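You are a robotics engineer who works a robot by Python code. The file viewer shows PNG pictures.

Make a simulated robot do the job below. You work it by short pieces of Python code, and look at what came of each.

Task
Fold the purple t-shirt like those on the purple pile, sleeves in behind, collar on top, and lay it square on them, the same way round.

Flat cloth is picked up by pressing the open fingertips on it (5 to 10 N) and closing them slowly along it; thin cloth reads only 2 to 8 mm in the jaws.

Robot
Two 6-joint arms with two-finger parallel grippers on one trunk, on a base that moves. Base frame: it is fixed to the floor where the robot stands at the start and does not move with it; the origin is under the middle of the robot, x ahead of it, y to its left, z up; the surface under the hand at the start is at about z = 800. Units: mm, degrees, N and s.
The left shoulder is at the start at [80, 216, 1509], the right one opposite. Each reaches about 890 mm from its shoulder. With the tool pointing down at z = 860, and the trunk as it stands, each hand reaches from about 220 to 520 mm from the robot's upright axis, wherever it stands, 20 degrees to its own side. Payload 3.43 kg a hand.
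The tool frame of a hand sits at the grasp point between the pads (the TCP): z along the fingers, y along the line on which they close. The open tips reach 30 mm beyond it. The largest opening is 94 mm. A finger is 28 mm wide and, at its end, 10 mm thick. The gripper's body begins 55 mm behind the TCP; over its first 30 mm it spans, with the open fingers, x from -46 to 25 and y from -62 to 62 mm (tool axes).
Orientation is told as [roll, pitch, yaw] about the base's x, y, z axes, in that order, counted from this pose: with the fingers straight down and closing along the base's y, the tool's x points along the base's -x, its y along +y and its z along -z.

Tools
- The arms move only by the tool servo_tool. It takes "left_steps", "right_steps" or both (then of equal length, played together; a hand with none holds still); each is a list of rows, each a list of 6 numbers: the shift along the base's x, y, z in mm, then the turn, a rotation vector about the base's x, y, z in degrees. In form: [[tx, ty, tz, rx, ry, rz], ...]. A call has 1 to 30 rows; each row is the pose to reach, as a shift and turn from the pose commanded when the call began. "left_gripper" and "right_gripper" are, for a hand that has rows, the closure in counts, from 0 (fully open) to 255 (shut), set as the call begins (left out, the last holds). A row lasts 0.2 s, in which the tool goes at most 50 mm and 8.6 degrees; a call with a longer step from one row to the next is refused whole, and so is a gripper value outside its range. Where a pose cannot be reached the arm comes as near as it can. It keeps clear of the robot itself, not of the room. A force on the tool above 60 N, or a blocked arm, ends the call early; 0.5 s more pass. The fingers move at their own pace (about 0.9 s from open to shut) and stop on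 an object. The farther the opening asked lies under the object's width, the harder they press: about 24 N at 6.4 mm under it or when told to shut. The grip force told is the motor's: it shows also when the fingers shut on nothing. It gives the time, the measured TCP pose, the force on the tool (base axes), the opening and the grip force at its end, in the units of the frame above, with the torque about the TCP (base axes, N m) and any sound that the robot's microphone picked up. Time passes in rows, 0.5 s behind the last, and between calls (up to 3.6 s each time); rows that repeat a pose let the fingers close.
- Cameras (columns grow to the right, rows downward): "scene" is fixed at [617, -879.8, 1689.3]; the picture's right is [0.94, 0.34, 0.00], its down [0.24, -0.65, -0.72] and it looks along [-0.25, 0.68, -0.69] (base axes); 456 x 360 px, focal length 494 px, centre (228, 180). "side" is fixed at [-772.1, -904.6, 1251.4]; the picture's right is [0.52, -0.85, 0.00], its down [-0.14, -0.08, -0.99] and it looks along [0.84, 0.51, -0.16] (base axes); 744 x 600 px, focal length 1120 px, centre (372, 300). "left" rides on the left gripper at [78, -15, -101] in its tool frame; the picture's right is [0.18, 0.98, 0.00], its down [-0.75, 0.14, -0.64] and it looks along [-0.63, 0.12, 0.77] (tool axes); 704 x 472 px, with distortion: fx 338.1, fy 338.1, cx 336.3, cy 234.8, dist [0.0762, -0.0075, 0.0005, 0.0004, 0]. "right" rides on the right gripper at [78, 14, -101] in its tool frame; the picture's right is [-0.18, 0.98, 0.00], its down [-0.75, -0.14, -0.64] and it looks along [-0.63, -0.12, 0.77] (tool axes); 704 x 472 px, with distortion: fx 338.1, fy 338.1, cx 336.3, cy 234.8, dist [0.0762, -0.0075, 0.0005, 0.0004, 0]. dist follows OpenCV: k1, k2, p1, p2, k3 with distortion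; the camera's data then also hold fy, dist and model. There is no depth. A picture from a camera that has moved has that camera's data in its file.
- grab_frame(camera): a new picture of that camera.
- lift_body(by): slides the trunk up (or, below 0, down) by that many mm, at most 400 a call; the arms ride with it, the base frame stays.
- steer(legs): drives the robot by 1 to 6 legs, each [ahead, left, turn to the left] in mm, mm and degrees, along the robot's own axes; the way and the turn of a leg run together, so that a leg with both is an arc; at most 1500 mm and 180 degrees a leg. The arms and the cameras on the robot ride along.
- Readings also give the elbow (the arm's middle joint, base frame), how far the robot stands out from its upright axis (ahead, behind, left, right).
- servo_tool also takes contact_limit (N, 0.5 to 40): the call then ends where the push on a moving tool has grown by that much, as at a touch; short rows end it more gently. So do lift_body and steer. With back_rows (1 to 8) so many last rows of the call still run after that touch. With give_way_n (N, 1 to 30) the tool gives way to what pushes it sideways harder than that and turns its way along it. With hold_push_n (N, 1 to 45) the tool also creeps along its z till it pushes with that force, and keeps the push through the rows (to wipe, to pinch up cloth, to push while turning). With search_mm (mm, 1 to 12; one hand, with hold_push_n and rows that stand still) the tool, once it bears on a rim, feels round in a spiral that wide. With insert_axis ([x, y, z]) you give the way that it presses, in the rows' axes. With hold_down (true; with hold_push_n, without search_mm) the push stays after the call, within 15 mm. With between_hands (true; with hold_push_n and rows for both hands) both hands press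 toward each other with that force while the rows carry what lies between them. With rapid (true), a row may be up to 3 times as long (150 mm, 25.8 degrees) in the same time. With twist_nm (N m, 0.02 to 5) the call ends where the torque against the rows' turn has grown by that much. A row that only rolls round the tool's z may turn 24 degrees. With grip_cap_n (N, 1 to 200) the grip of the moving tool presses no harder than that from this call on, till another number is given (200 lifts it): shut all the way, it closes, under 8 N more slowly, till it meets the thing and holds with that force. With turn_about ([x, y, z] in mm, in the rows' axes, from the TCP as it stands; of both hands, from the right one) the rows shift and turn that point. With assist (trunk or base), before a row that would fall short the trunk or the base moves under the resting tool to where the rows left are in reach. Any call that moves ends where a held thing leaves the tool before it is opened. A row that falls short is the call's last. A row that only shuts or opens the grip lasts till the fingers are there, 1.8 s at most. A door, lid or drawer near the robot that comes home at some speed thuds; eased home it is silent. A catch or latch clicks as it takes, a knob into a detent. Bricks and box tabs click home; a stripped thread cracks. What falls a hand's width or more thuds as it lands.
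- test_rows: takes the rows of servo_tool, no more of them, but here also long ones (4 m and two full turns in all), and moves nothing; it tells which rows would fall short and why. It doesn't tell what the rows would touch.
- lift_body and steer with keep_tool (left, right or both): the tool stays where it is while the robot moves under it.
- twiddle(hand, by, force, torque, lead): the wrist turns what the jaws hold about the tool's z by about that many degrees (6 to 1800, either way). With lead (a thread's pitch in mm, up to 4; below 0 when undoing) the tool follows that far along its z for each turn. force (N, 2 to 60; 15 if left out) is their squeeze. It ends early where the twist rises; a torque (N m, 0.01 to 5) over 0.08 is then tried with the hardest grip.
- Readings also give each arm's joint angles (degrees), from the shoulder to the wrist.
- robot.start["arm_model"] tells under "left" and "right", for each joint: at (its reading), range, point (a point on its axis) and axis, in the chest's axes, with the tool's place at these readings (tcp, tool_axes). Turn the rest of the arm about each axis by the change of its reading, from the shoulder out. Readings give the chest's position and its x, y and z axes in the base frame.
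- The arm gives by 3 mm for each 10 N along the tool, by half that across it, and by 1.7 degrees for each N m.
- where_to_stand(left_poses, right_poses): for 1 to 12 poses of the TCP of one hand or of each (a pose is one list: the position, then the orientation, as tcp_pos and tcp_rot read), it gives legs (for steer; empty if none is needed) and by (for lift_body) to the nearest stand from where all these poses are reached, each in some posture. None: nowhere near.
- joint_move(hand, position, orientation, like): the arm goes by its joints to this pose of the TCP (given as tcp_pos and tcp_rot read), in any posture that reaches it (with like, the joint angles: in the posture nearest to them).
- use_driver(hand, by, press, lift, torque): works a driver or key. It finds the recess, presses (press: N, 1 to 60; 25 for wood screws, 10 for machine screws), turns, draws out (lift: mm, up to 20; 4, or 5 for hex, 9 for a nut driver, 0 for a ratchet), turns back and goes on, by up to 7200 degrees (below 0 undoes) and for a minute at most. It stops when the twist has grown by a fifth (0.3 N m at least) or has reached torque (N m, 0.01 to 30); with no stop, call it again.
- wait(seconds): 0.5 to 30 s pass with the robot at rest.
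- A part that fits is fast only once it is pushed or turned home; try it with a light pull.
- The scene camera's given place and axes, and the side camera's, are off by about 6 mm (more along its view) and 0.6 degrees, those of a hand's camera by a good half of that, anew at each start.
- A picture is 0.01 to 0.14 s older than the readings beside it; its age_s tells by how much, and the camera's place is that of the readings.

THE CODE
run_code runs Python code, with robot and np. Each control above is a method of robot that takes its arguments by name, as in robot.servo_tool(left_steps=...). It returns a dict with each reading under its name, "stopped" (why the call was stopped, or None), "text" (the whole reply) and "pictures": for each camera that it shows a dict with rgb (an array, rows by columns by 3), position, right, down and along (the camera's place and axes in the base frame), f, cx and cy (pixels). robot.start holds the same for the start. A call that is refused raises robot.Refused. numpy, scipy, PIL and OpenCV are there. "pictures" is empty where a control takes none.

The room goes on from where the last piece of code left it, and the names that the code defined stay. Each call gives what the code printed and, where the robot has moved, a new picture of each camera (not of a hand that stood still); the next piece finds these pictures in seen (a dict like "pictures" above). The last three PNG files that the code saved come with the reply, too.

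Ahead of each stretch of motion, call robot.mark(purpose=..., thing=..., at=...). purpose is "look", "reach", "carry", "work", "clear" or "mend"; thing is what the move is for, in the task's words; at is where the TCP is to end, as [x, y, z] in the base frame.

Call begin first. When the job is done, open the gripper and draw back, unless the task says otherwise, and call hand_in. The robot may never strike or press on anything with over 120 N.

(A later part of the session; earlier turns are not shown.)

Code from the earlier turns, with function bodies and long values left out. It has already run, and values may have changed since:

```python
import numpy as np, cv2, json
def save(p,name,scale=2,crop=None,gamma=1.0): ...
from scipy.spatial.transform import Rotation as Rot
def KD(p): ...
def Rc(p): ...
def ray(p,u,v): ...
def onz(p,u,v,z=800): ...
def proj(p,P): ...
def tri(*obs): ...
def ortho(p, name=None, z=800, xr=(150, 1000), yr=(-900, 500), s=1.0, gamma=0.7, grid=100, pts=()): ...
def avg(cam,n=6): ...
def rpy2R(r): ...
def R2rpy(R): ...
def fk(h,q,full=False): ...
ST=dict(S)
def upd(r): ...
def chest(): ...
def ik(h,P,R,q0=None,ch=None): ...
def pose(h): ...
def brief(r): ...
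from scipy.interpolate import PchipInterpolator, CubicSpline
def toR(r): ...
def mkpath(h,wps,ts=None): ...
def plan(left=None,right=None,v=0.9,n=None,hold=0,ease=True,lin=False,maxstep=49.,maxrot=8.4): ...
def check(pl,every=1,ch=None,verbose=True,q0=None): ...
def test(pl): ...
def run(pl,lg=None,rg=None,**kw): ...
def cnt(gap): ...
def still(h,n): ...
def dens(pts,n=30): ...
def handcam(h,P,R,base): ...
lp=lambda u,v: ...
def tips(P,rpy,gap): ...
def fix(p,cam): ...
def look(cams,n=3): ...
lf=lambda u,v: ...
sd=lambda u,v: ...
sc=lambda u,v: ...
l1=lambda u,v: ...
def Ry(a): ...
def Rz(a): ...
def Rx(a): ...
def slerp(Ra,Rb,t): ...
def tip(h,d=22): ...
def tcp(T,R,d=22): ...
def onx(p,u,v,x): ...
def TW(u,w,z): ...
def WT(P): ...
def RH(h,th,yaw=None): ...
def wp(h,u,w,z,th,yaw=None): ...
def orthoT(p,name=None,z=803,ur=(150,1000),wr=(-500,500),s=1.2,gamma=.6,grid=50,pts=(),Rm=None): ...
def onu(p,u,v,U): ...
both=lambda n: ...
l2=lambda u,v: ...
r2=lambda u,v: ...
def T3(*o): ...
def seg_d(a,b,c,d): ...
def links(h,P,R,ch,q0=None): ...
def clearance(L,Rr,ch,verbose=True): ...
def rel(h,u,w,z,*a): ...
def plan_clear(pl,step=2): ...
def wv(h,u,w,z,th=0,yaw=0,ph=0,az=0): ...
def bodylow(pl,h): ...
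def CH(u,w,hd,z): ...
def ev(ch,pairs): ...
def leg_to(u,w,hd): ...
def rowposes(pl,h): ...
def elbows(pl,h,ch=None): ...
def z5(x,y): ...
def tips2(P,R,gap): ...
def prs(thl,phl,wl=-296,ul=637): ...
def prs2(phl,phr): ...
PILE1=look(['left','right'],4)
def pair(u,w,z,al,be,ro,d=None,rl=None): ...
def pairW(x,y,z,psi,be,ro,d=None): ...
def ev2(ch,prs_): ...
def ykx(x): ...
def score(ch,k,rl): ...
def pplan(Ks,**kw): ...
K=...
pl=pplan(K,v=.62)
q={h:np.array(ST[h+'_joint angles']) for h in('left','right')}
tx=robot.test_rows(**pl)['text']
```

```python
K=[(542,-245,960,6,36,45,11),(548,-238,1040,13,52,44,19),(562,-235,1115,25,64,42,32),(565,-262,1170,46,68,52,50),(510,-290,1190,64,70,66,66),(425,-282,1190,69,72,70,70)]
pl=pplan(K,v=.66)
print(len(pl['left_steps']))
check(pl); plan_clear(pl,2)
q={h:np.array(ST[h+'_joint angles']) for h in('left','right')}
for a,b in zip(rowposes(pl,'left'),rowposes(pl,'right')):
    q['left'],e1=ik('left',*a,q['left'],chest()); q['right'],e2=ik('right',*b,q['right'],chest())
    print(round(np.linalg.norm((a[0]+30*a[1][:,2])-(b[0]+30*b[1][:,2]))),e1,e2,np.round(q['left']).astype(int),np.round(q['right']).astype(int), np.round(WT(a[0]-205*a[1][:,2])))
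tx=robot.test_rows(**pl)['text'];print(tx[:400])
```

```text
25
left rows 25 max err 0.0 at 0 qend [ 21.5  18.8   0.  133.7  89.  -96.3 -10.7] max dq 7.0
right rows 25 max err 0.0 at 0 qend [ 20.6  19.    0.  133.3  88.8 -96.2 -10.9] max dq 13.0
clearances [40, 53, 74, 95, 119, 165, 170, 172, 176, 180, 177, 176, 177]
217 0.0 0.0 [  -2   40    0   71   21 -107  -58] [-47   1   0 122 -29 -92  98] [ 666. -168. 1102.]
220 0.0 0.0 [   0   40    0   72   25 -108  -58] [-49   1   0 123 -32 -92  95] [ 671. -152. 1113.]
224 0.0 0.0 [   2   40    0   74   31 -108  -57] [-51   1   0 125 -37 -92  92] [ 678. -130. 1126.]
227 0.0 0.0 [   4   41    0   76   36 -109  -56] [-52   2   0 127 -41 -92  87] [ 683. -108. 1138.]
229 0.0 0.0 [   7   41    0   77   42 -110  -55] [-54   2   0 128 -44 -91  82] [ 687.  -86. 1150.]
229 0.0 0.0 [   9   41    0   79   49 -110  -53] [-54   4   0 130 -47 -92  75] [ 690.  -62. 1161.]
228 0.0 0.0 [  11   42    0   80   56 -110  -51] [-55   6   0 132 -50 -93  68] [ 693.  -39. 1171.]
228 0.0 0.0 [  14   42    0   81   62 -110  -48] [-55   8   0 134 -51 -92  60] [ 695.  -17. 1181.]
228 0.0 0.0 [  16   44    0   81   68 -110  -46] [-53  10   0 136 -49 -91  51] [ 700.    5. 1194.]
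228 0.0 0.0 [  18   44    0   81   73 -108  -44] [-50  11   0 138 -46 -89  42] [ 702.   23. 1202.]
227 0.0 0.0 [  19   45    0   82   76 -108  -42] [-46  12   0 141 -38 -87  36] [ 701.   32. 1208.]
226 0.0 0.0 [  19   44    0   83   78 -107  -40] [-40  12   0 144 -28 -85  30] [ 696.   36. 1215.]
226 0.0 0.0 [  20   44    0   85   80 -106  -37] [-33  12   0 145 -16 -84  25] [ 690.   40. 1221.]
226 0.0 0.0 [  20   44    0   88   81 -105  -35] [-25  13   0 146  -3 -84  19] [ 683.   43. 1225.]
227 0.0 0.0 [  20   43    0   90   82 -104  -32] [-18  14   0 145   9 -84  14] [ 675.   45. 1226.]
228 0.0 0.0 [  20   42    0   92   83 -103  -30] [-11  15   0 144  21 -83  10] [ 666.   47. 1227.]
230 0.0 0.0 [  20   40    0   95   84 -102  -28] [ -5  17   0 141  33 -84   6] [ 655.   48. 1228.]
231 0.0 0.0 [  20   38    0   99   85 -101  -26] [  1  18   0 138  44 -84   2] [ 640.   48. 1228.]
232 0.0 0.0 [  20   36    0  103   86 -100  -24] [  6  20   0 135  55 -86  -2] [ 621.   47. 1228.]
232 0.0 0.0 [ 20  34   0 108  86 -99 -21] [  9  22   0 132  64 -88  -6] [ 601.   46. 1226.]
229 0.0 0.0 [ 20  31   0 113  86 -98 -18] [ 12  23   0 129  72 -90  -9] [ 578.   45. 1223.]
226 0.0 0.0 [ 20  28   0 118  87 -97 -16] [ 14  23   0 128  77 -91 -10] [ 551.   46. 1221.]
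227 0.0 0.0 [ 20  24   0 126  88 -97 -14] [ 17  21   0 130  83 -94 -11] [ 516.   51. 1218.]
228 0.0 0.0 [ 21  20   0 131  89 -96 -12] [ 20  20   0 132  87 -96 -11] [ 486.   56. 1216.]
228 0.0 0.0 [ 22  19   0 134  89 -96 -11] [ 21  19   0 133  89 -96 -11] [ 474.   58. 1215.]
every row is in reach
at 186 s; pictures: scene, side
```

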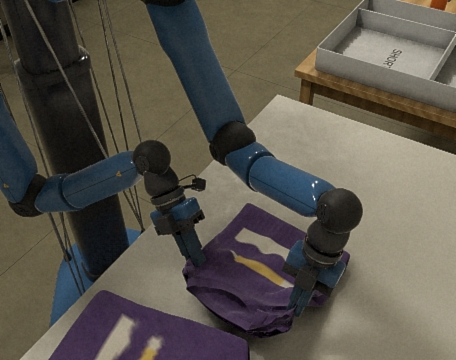

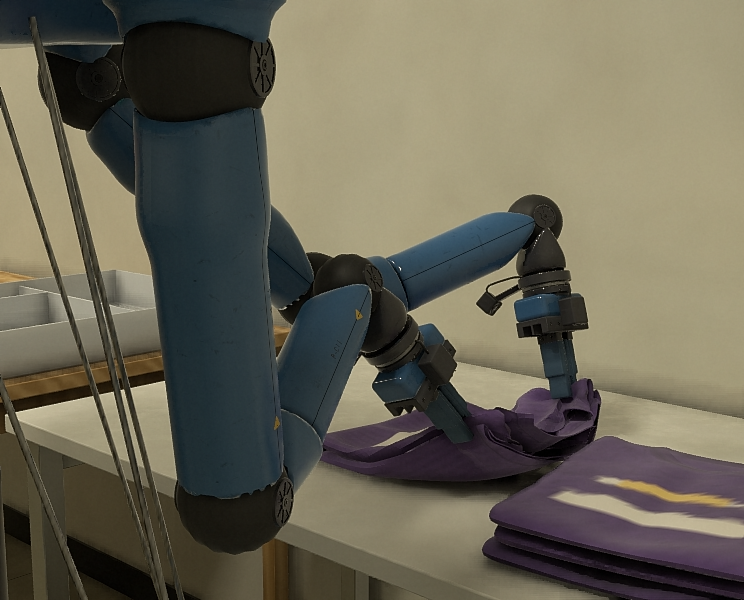

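```python
def ppath(Ks,v=.65,hold=0):
    Ks=np.array(Ks,float)
    def PP(k): return pair(*k[:6],rl=k[6],d=k[7])
    def dist(a,b):
        return max(max(np.linalg.norm(x[0]-y[0])/49,np.degrees(Rot.from_matrix(y[1]@x[1].T).magnitude())/8.4) for x,y in zip(a,b))
    s=np.r_[0,np.cumsum([dist(PP(a),PP(b)) for a,b in zip(Ks[:-1],Ks[1:])])]
    f=PchipInterpolator(s,Ks); ss=np.linspace(0,s[-1],200); ps=[PP(f(x)) for x in ss]
    a=np.r_[0,np.cumsum([dist(x,y) for x,y in zip(ps[:-1],ps[1:])])]
    N=int(np.ceil(a[-1]/v))+2; w=np.ones(N)
    if N>=6: w[[0,-1]]=.3; w[[1,-2]]=.75
    elif N>=3: w[[0,-1]]=.5
    uu=np.interp(np.cumsum(w)/w.sum()*a[-1],a,ss); out={'left_steps':[],'right_steps':[]}
    for x in uu:
        for h,(P,R) in zip(('left','right'),PP(f(x))):
            P0_,R0_=pose(h)
            out[h+'_steps'].append([round(float(y),2) for y in np.r_[P-P0_,np.degrees(Rot.from_matrix(R@R0_.T).as_rotvec())]])
    for k in out: out[k]+= [out[k][-1]]*hold
    return out
KC=(534,-252,880,2,18,36,6,215)
K=[KC,(542,-245,960,6,36,45,11,226),(548,-238,1040,13,52,44,19,228),(562,-235,1120,24,64,42,32,228)]
pl=ppath(K,v=.65); print(len(pl['left_steps']))
check(pl); plan_clear(pl,2)
tx=robot.test_rows(**pl)['text'];print(tx[:300])
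if 'short' not in tx:
    robot.mark(purpose="carry",thing="folded purple t-shirt",at=[float(x) for x in TW(555,-212,1130)])
    r=run(pl); KC=K[-1]
    L=look(['left','right','side','scene'],2)
    save(L['scene'],'s2.png',3,gamma=0.55)
    save(L['side'],'sd.png',2.5,crop=(250,100,744,560),gamma=0.55)
```

```text
12
left rows 12 max err 0.0 at 0 qend [  18.2   45.6    0.    79.7   75.8 -108.4  -44. ] max dq 6.0
right rows 12 max err 0.0 at 0 qend [-49.7  12.6   0.  138.6 -45.8 -89.3  39.5] max dq 8.0
clearances [42, 59, 79, 96, 122, 141]
every row is in reach
t 189.7 stopped: None
  left [621.0, -303.4, 1131.1] [-31.7, -63.9, -78.7] F [2.0, 0.6, -2.3] gap 5.0 gf 24.5 q [18.1, 45.6, 0.0, 79.8, 75.6, -108.3, -43.9]
  right [362.4, -358.0, 1129.8] [41.6, -64.2, -78.2] F [-3.5, 1.4, -4.2] gap 6.0 gf 24.3 q [-49.8, 12.7, 0.0, 138.6, -46.0, -89.4, 39.2]
  chest [-34.6, -109.6, 1281.4] [-38.7, -111.8, -33.7]
  wall 108.7
at 190 s; pictures: scene, right, left, side, s2.png, sd.png
```

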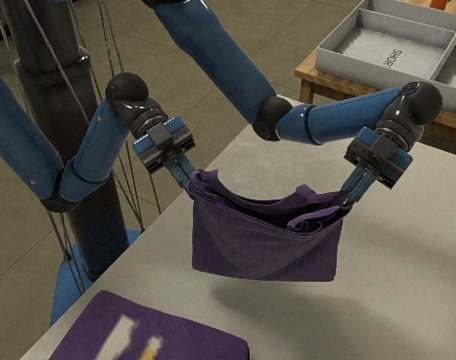

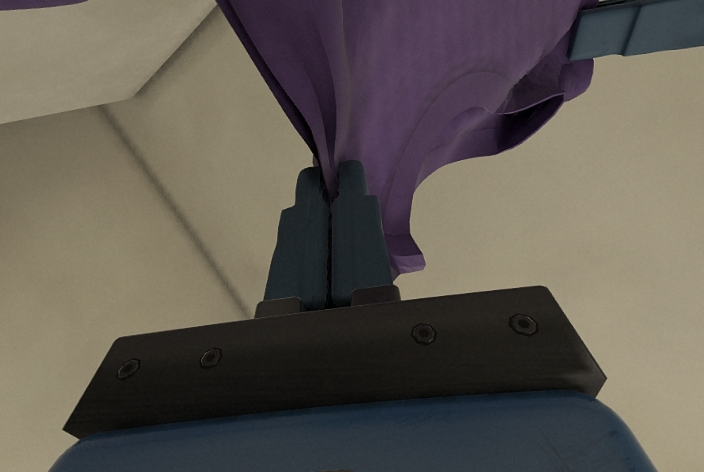

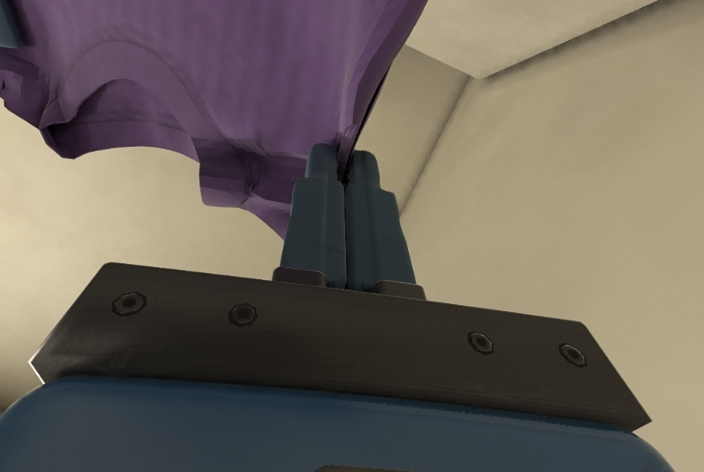

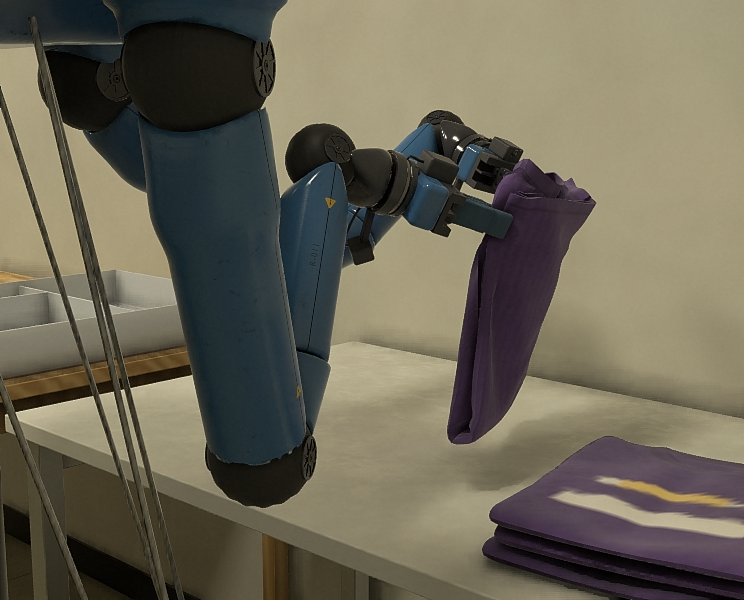

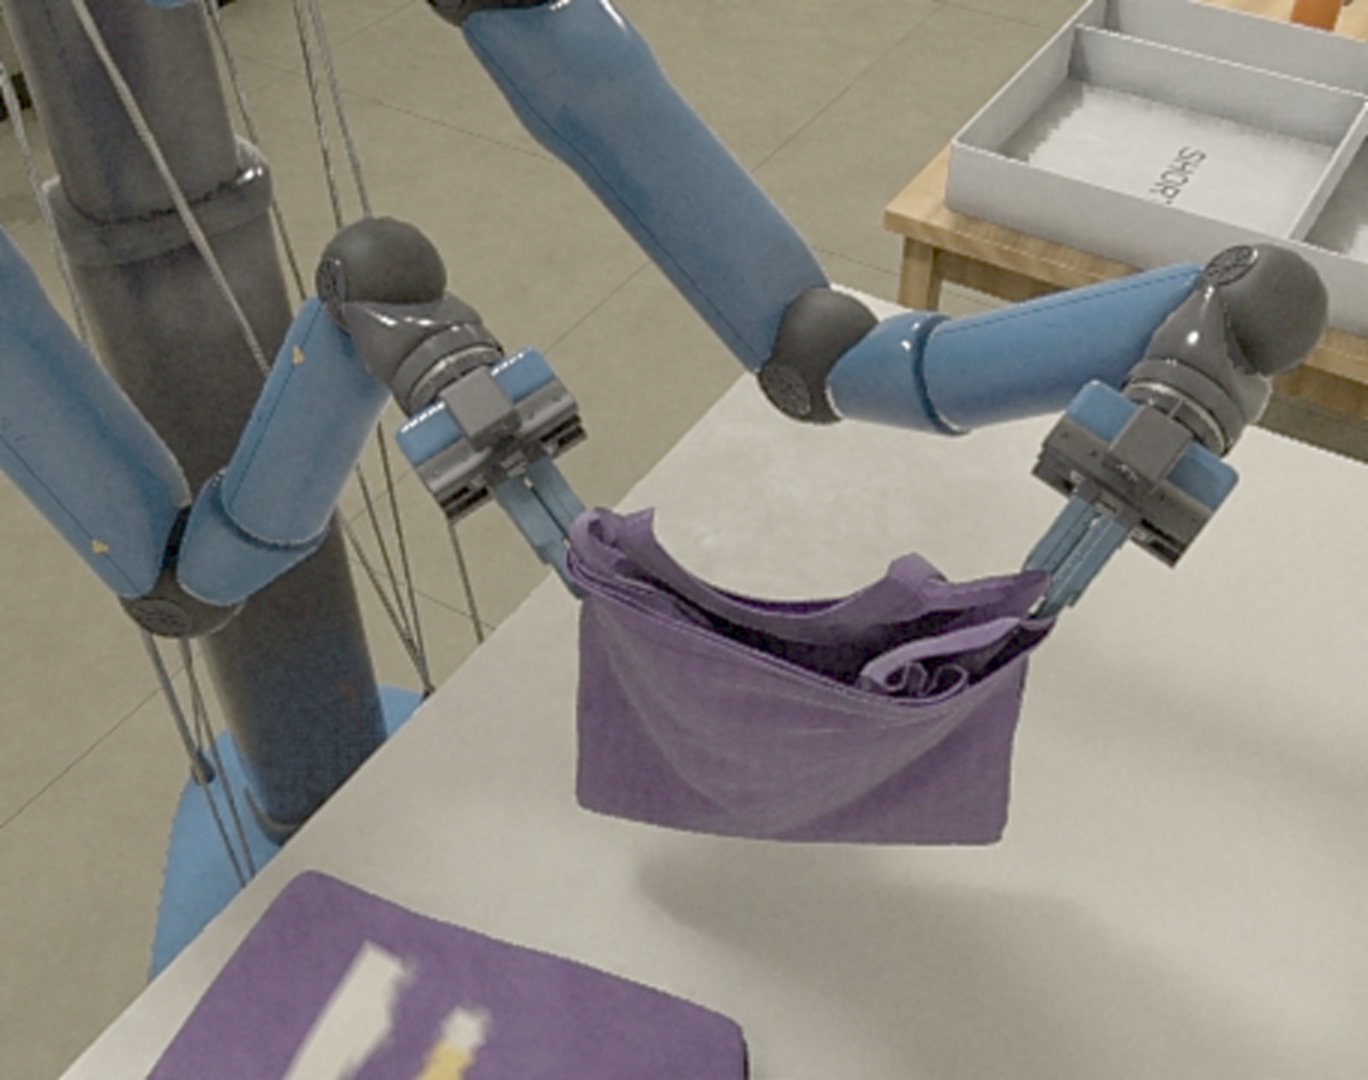

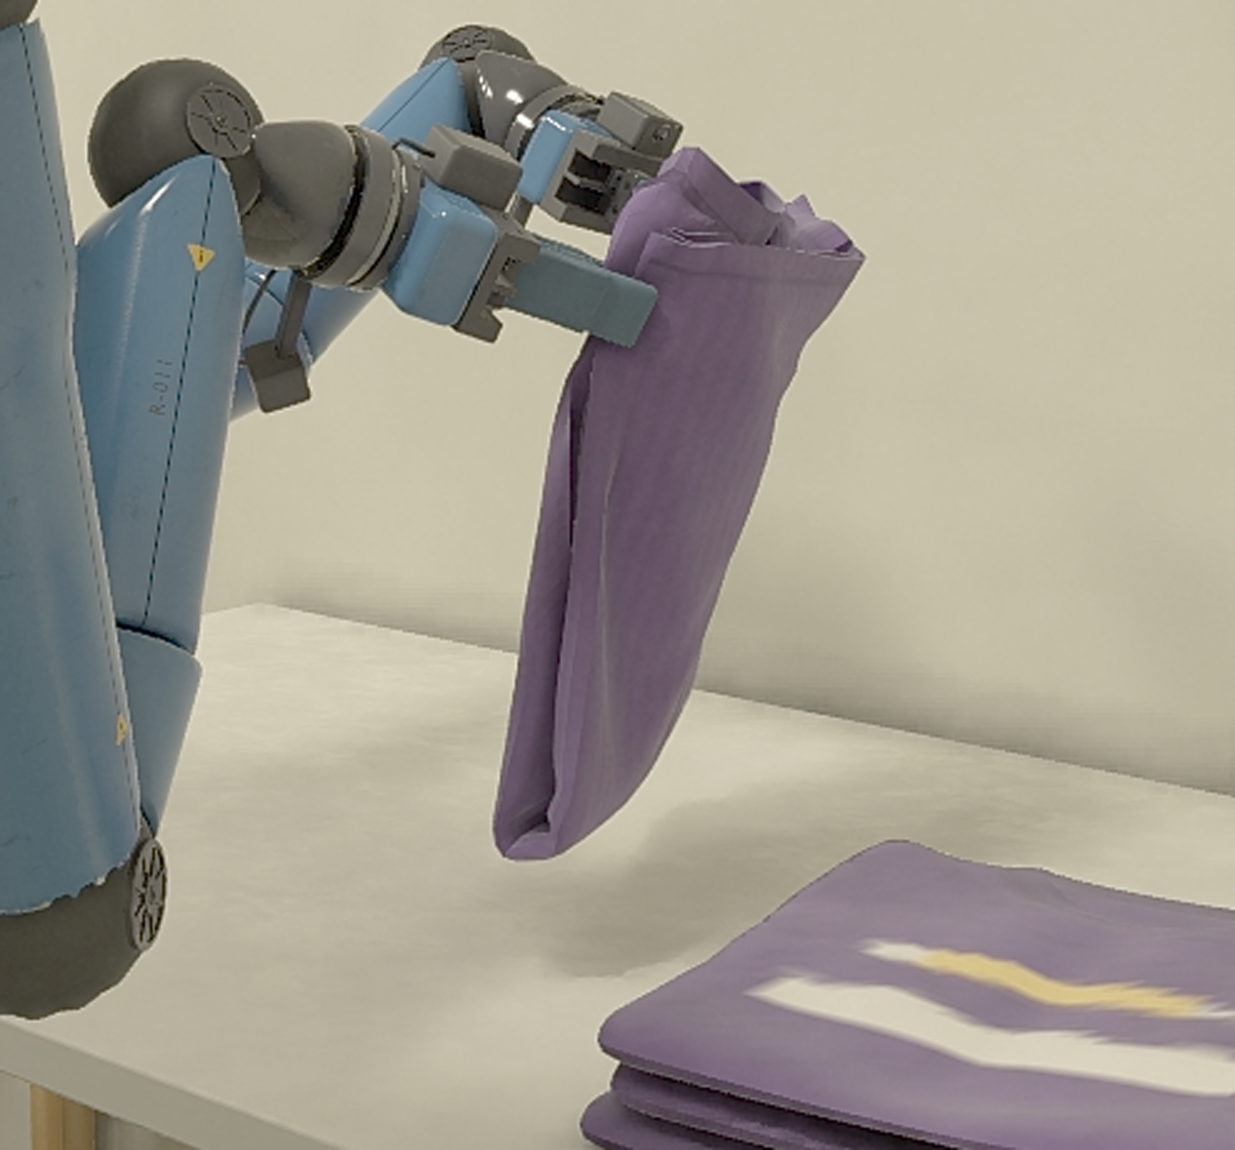

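```python
S,D=L['scene'],L['side']
X,e=tri((S,582/3,806/3),(D,458,443)); print('near bottom corner',WT(X),e,'right tip',WT(tip('right',30)),'left tip',WT(tip('left',30)))
print('far bottom at same z',WT(onz(S,1000/3,842/3,X[2])))
ortho(PILE1['left'],'p1.png',z=860,xr=(250,600),yr=(-760,-400),s=3,grid=20,gamma=.55)
ortho(PILE1['right'],'p2.png',z=860,xr=(150,600),yr=(-760,-400),s=2.5,grid=20,gamma=.55)
ortho(S,'p3.png',z=860,xr=(150,600),yr=(-760,-400),s=2.5,grid=20,gamma=.55)
```

```text
near bottom corner [ 417.1 -257.2  867.3] [4.9, 4.9] right tip [ 457.8 -281.3 1120. ] left tip [ 666.8 -189.1 1119.9]
far bottom at same z [ 673.8 -139.   867.3]
at 190 s; pictures: p1.png, p2.png, p3.png
```

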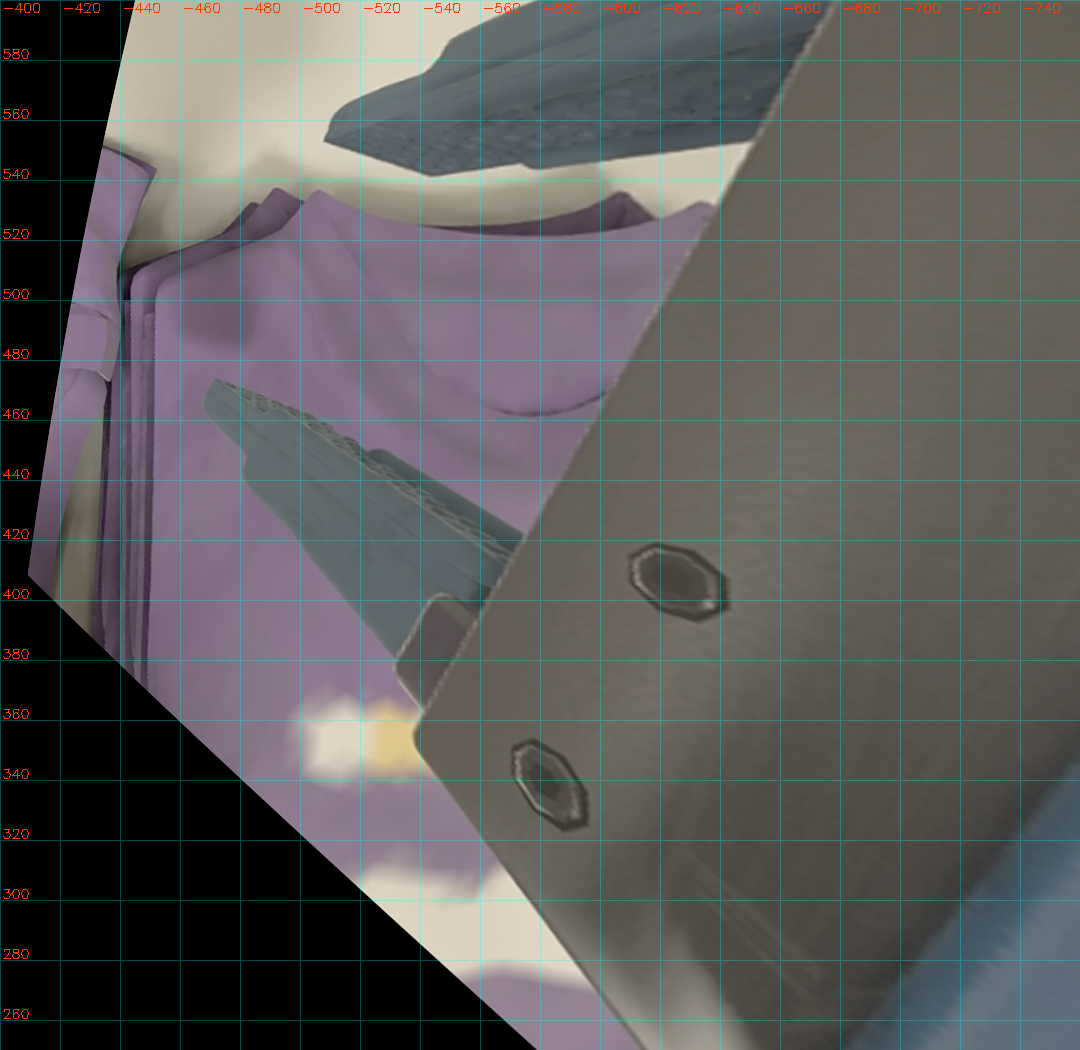

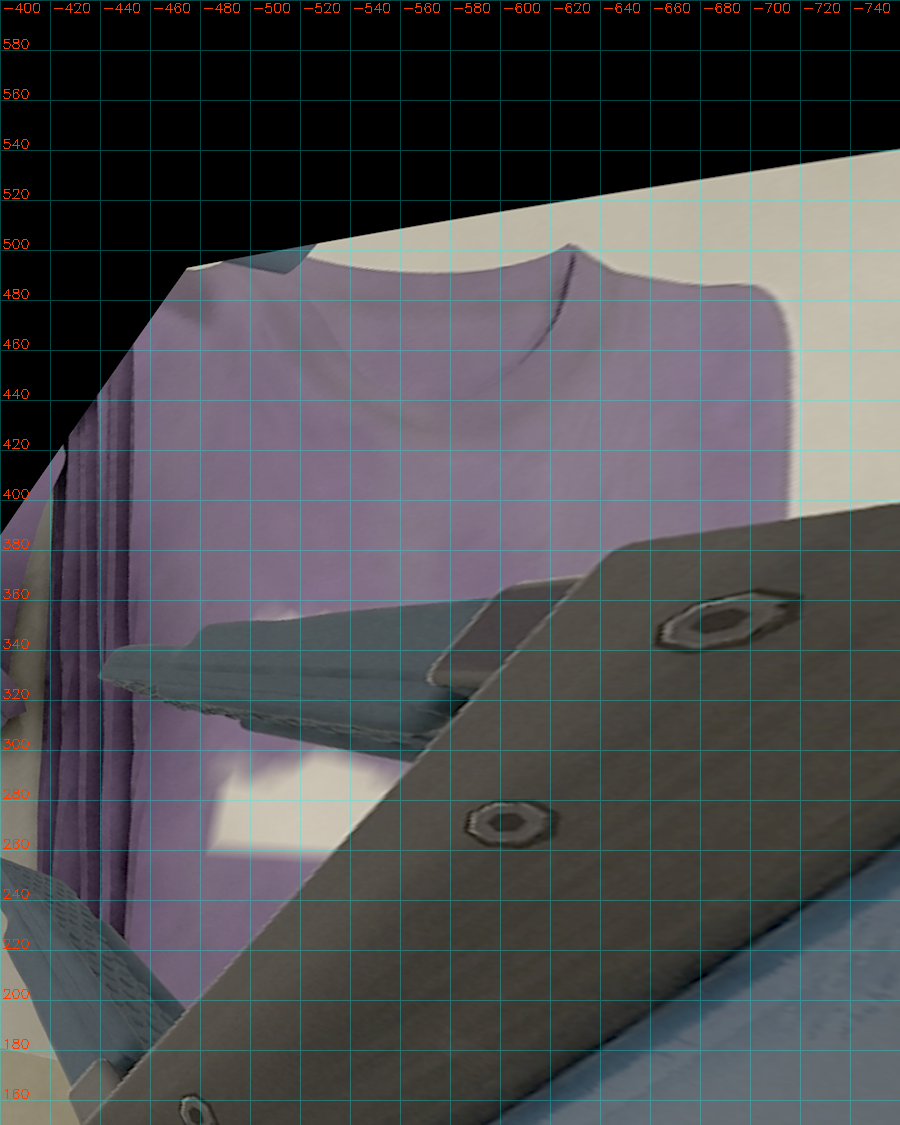

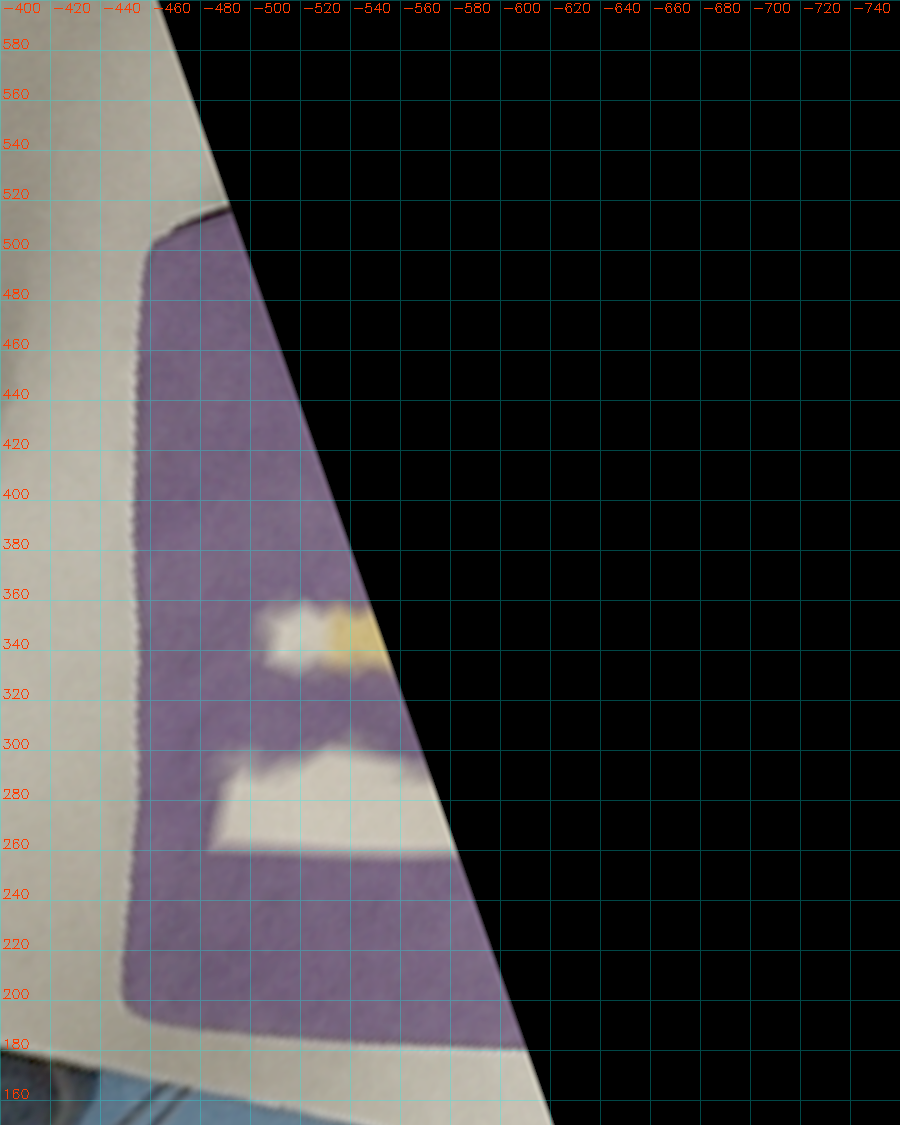

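```python
def px(p,x,y,z=860): return tuple(np.ravel(proj(p,np.array([x,y,z],float)))[:2])
A,B=PILE1['left'],PILE1['right']
print('right neck',tri((A,*px(A,533,-635)),(B,*px(B,502,-628))))
print('front neck low',tri((A,*px(A,462,-578)),(B,*px(B,441,-578))))
print('print corner',tri((B,*px(B,260,-483)),(S,*px(S,260,-484))))
print('yellow left',tri((A,*px(A,353,-524)),(S,*px(S,345,-531))))
print('far-left corner',tri((A,*px(A,505,-453)),(S,*px(S,503,-461))))
print('near-left corner',tri((S,*px(S,195,-452)),(D,490,513)))
print('far-left corner',tri((S,*px(S,503,-461)),(D,607,436)))
print('print corner',tri((S,*px(S,260,-484)),(D,550,497)))
print(A['position'],B['position'])
ortho(A,'p1.png',z=838,xr=(250,600),yr=(-760,-400),s=2.5,grid=20,gamma=.55)
ortho(B,'p2.png',z=845,xr=(150,600),yr=(-760,-400),s=2.5,grid=20,gamma=.55)
save(D,'sd.png',5,crop=(470,420,744,600),gamma=.5)
```

```text
right neck (array([ 536.9, -677. ,  834.5]), [0.2, 0.2])
front neck low (array([ 456. , -601.3,  843.6]), [1.7, 1.7])
print corner (array([ 259.8, -483.7,  859.3]), [0.1, 0.1])
yellow left (array([ 344.5, -529.4,  853.9]), [1.7, 1.7])
far-left corner (array([ 503.3, -456.7,  851.7]), [1.5, 1.5])
near-left corner (array([ 194.4, -451.9,  858.3]), [0.7, 0.7])
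far-left corner (array([ 503. , -461.1,  860. ]), [0.1, 0.1])
print corner (array([ 261.1, -486.3,  861.6]), [1.4, 1.4])
[ 509.9 -390.4 1009.5] [ 289.9 -329.9 1013.9]
at 190 s; pictures: p1.png, p2.png, sd.png
```

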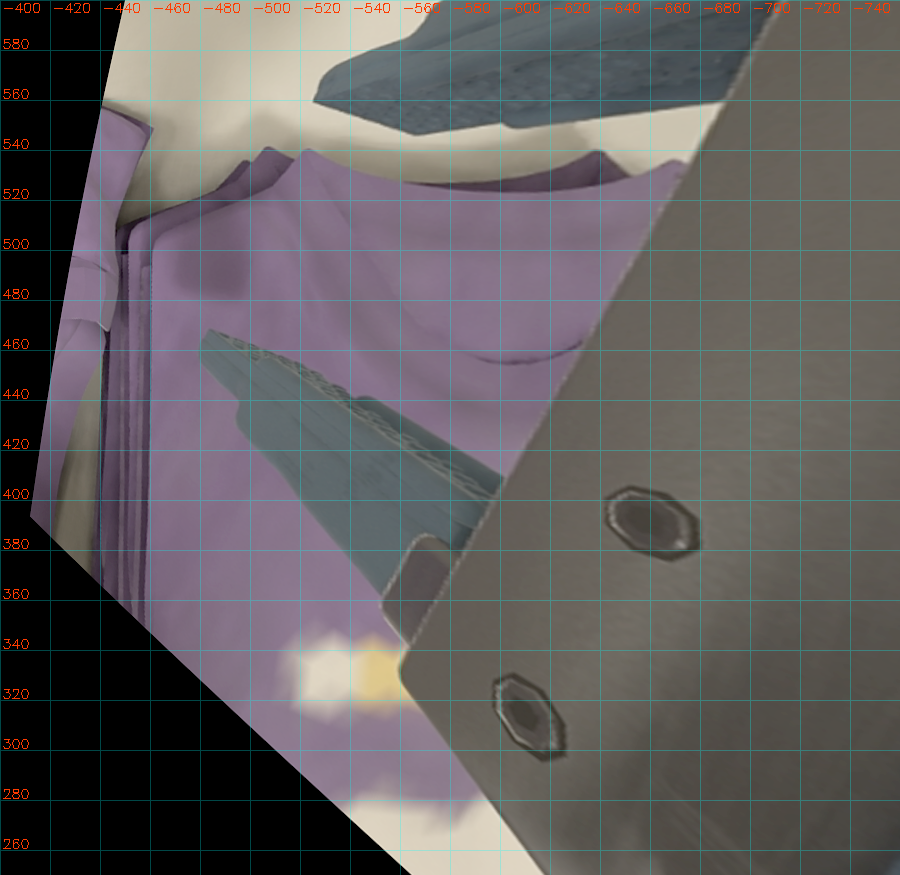

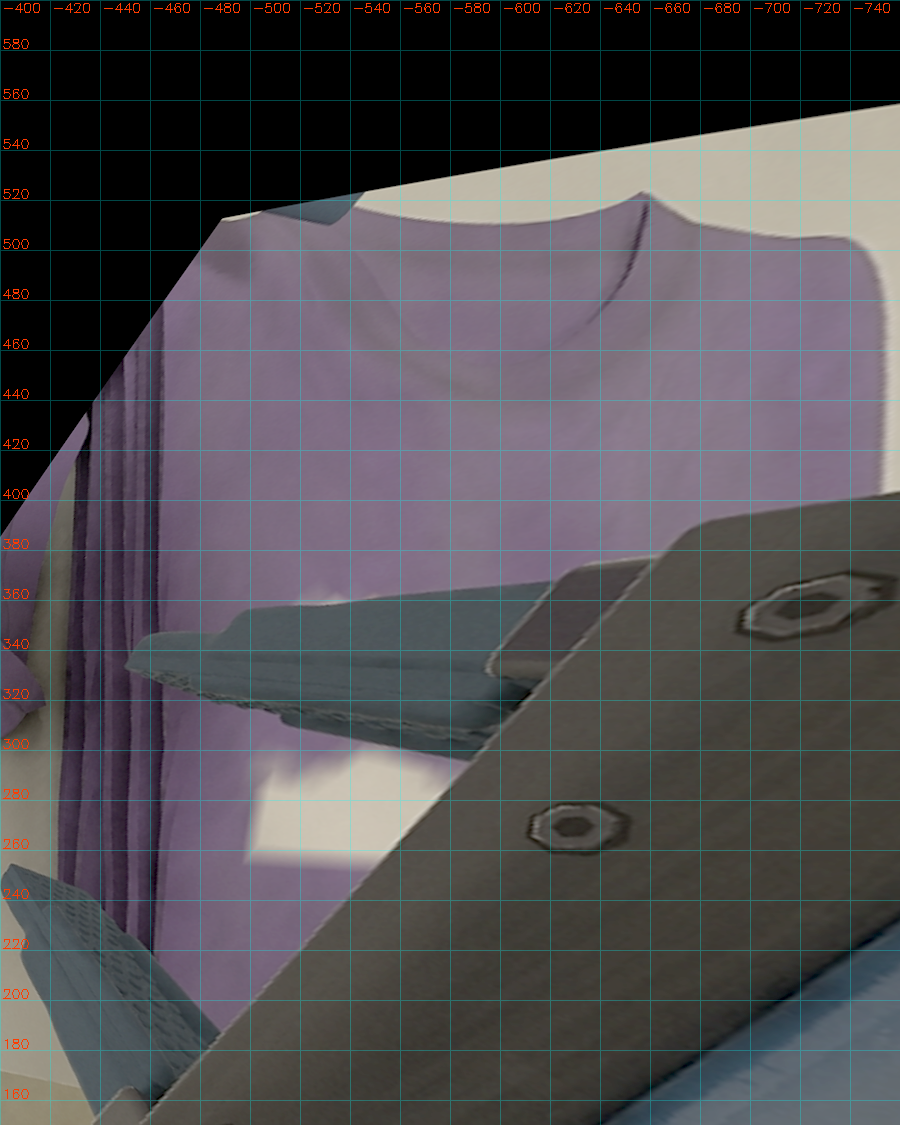

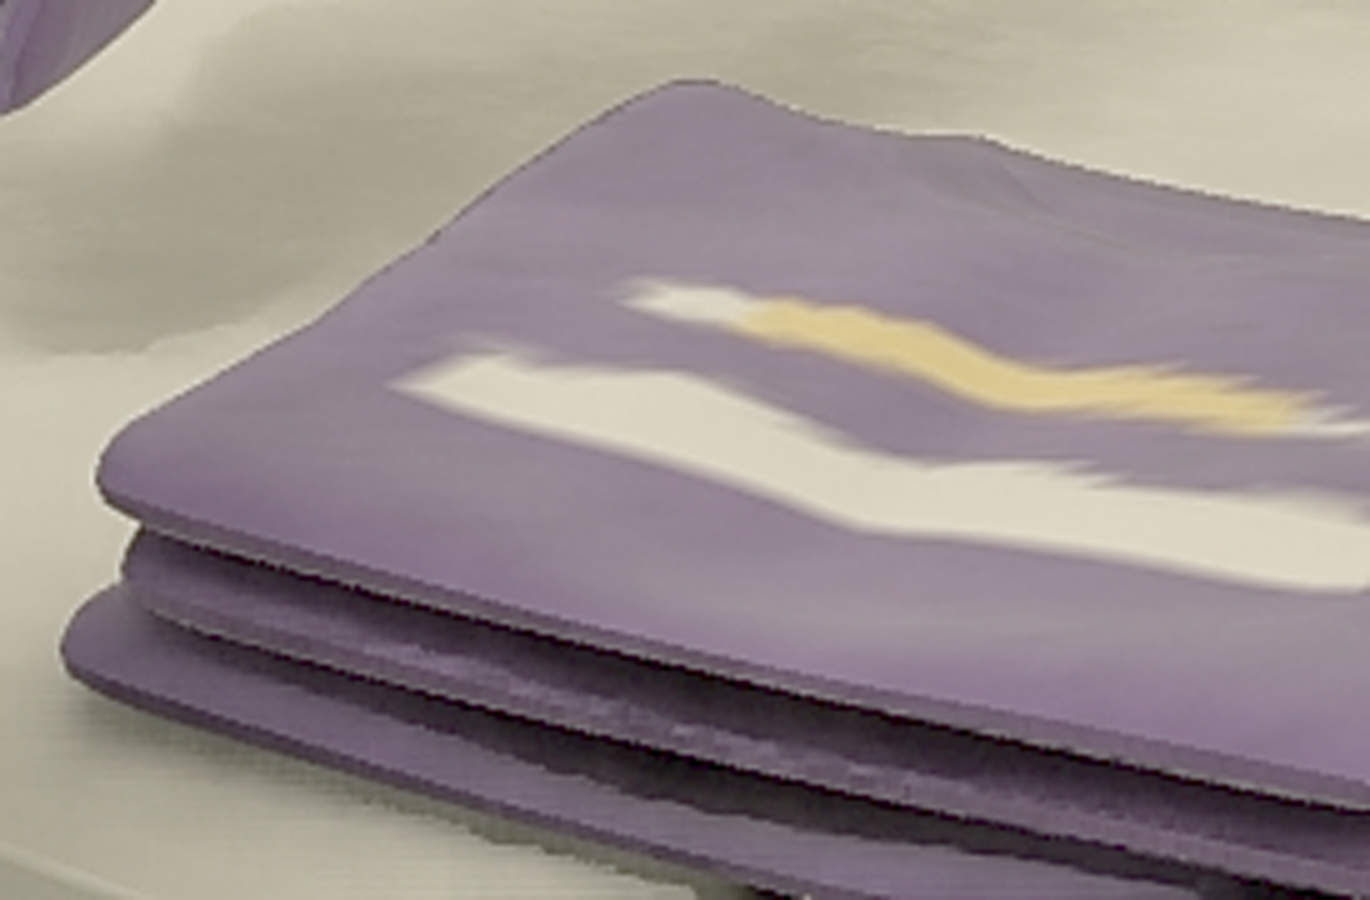

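```python
K=[KC,(565,-262,1165,46,68,52,50,228),(505,-288,1172,64,70,66,66,228),(400,-274,1160,68.8,70,70,70,228)]
pl=ppath(K,v=.62); print(len(pl['left_steps']))
check(pl); plan_clear(pl,3); print(elbows(pl,'right')[-1],elbows(pl,'left')[-1])
tx=robot.test_rows(**pl)['text'];print(tx[:300])
# lay-down check from the planned stand
def yk(x): return -591+(x-190)*np.tan(np.radians(-1.5))
def kW(x,z,be,ro,d=228,dy=0,psi=-1.5):
    u,w,_=WT(np.array([x,yk(x)+dy,z])); return (u,w,z,psi+102.5,be,ro,ro,d)
LD=[kW(225,1160,70,70),kW(227,1116,70,70),kW(305,1082,68,68),kW(362,1035,60,65),kW(404,985,48,62),kW(435,927,28,58),kW(454,874,5,55)]
ch=(np.array([-210,yk(-210),1281.4]),Rz(-1.5))
for o in ev2(ch,[pair(*k[:6],rl=k[6],d=k[7]) for k in LD]): print(o)
if 'short' not in tx:
    robot.mark(purpose="carry",thing="folded purple t-shirt",at=[225,-592,1160])
    r=run(pl); KC=K[-1]
    L=look(['side','scene'],1)
    save(L['scene'],'s2.png',3,gamma=0.55)
```

```text
18
left rows 18 max err 0.0 at 0 qend [ 22.9  12.1   0.  136.7  89.8 -97.7 -12.5] max dq 6.0
right rows 18 max err 0.0 at 0 qend [ 22.6  12.2   0.  136.5  89.8 -97.7 -12.6] max dq 11.0
clearances [171, 173, 175, 176, 177, 177]
[-26, -427, 935] [262, 4, 935]
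every row is in reach
(177, 0.0, [23, 12, 137, 90, -98, -12], [23, 12, 137, 90, -98, -12])
(177, 0.0, [23, 6, 134, 89, -98, -22], [23, 6, 134, 89, -98, -22])
(177, 0.0, [18, 12, 120, 82, -94, -28], [18, 12, 120, 82, -94, -28])
(176, 0.0, [15, 16, 107, 76, -91, -29], [15, 16, 107, 76, -91, -29])
(176, 0.0, [13, 21, 95, 70, -91, -25], [13, 21, 95, 70, -91, -25])
(175, 0.0, [11, 28, 79, 62, -93, -14], [11, 28, 79, 62, -93, -14])
(174, 0.0, [9, 40, 53, 55, -96, -7], [9, 40, 53, 55, -96, -7])
t 194.3 stopped: None
  left [402.2, -230.4, 1163.5] [-70.0, -70.1, -34.1] F [5.2, -0.4, -0.9] gap 5.0 gf 24.2 q [22.9, 12.2, 0.0, 136.6, 90.1, -97.9, -12.7]
  right [243.8, -466.5, 1163.6] [69.5, -69.7, -33.1] F [-4.7, 2.3, -4.9] gap 6.0 gf 24.0 q [22.6, 12.4, 0.0, 136.7, 89.8, -98.0, -12.1]
  chest [-34.6, -109.7, 1281.4] [-38.7, -111.8, -33.7]
  wall 110.0
at 194 s; pictures: scene, right, left, side, s2.png
```

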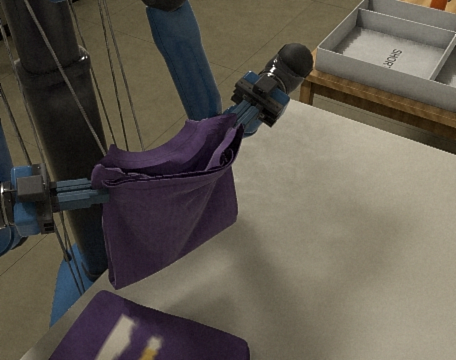

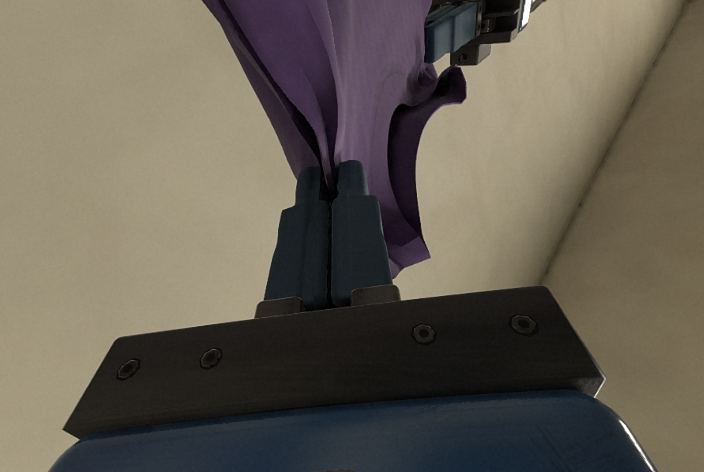

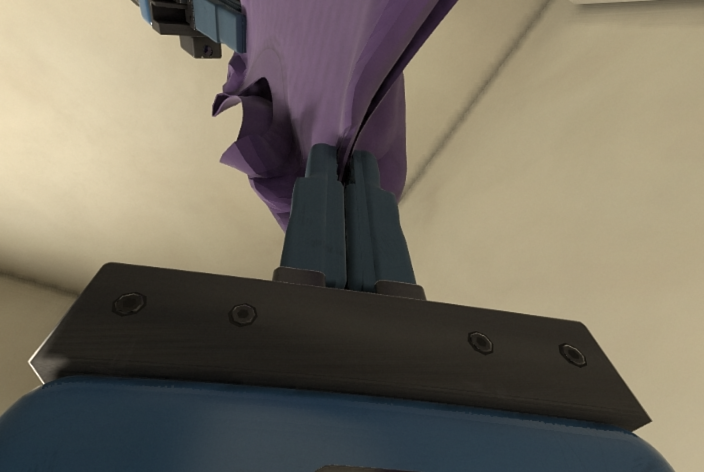

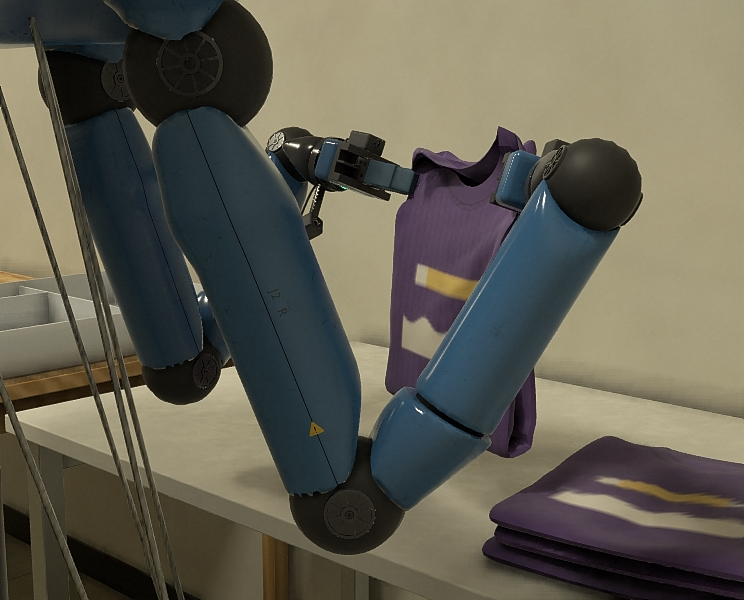

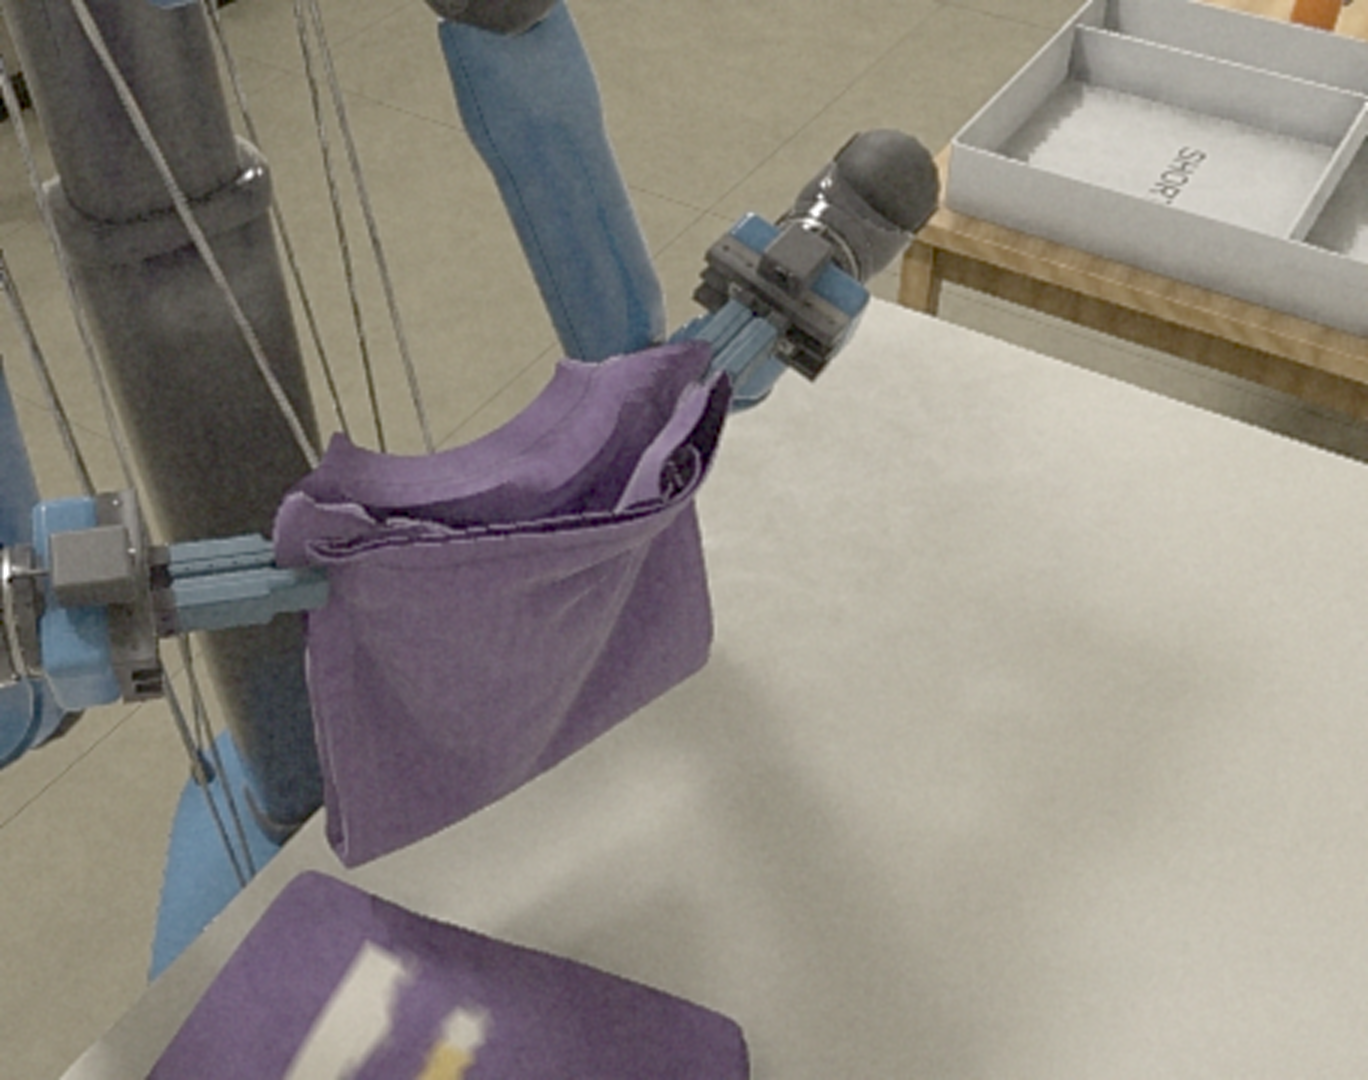

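```python
u_,w_,_=WT(np.array([-212,yk(-212),0.])); lg_=leg_to(u_,w_,-1.5); print(u_,w_,lg_)
robot.mark(purpose="carry",thing="folded purple t-shirt",at=[225,-592,1160])
r=upd(robot.steer(legs=[lg_])); brief(r)
print(tip('left',30),tip('right',30))
L=look(['side','scene'],2)
save(L['scene'],'s2.png',3,gamma=0.55)
```

```text
-81.33734531553651 -612.5989236731158 [-24.2, -510.4, 32.3]
t 198.1 stopped: None
  left [219.4, -462.8, 1163.4] [-70.2, -70.1, -2.4] F [4.1, 0.4, -0.6] gap 5.0 gf 23.8 q [22.9, 12.3, 0.0, 136.5, 90.2, -97.9, -12.6]
  right [208.3, -747.1, 1163.8] [69.4, -69.6, -1.5] F [-5.3, -1.1, -6.1] gap 6.0 gf 23.8 q [22.6, 12.4, 0.0, 136.6, 89.8, -98.0, -12.0]
  chest [-216.0, -588.4, 1281.4] [-217.9, -591.1, -2.3]
[ 227.8 -491.4 1159.9] [ 218.9 -719.3 1160.1]
at 198 s; pictures: scene, right, left, side, s2.png
```

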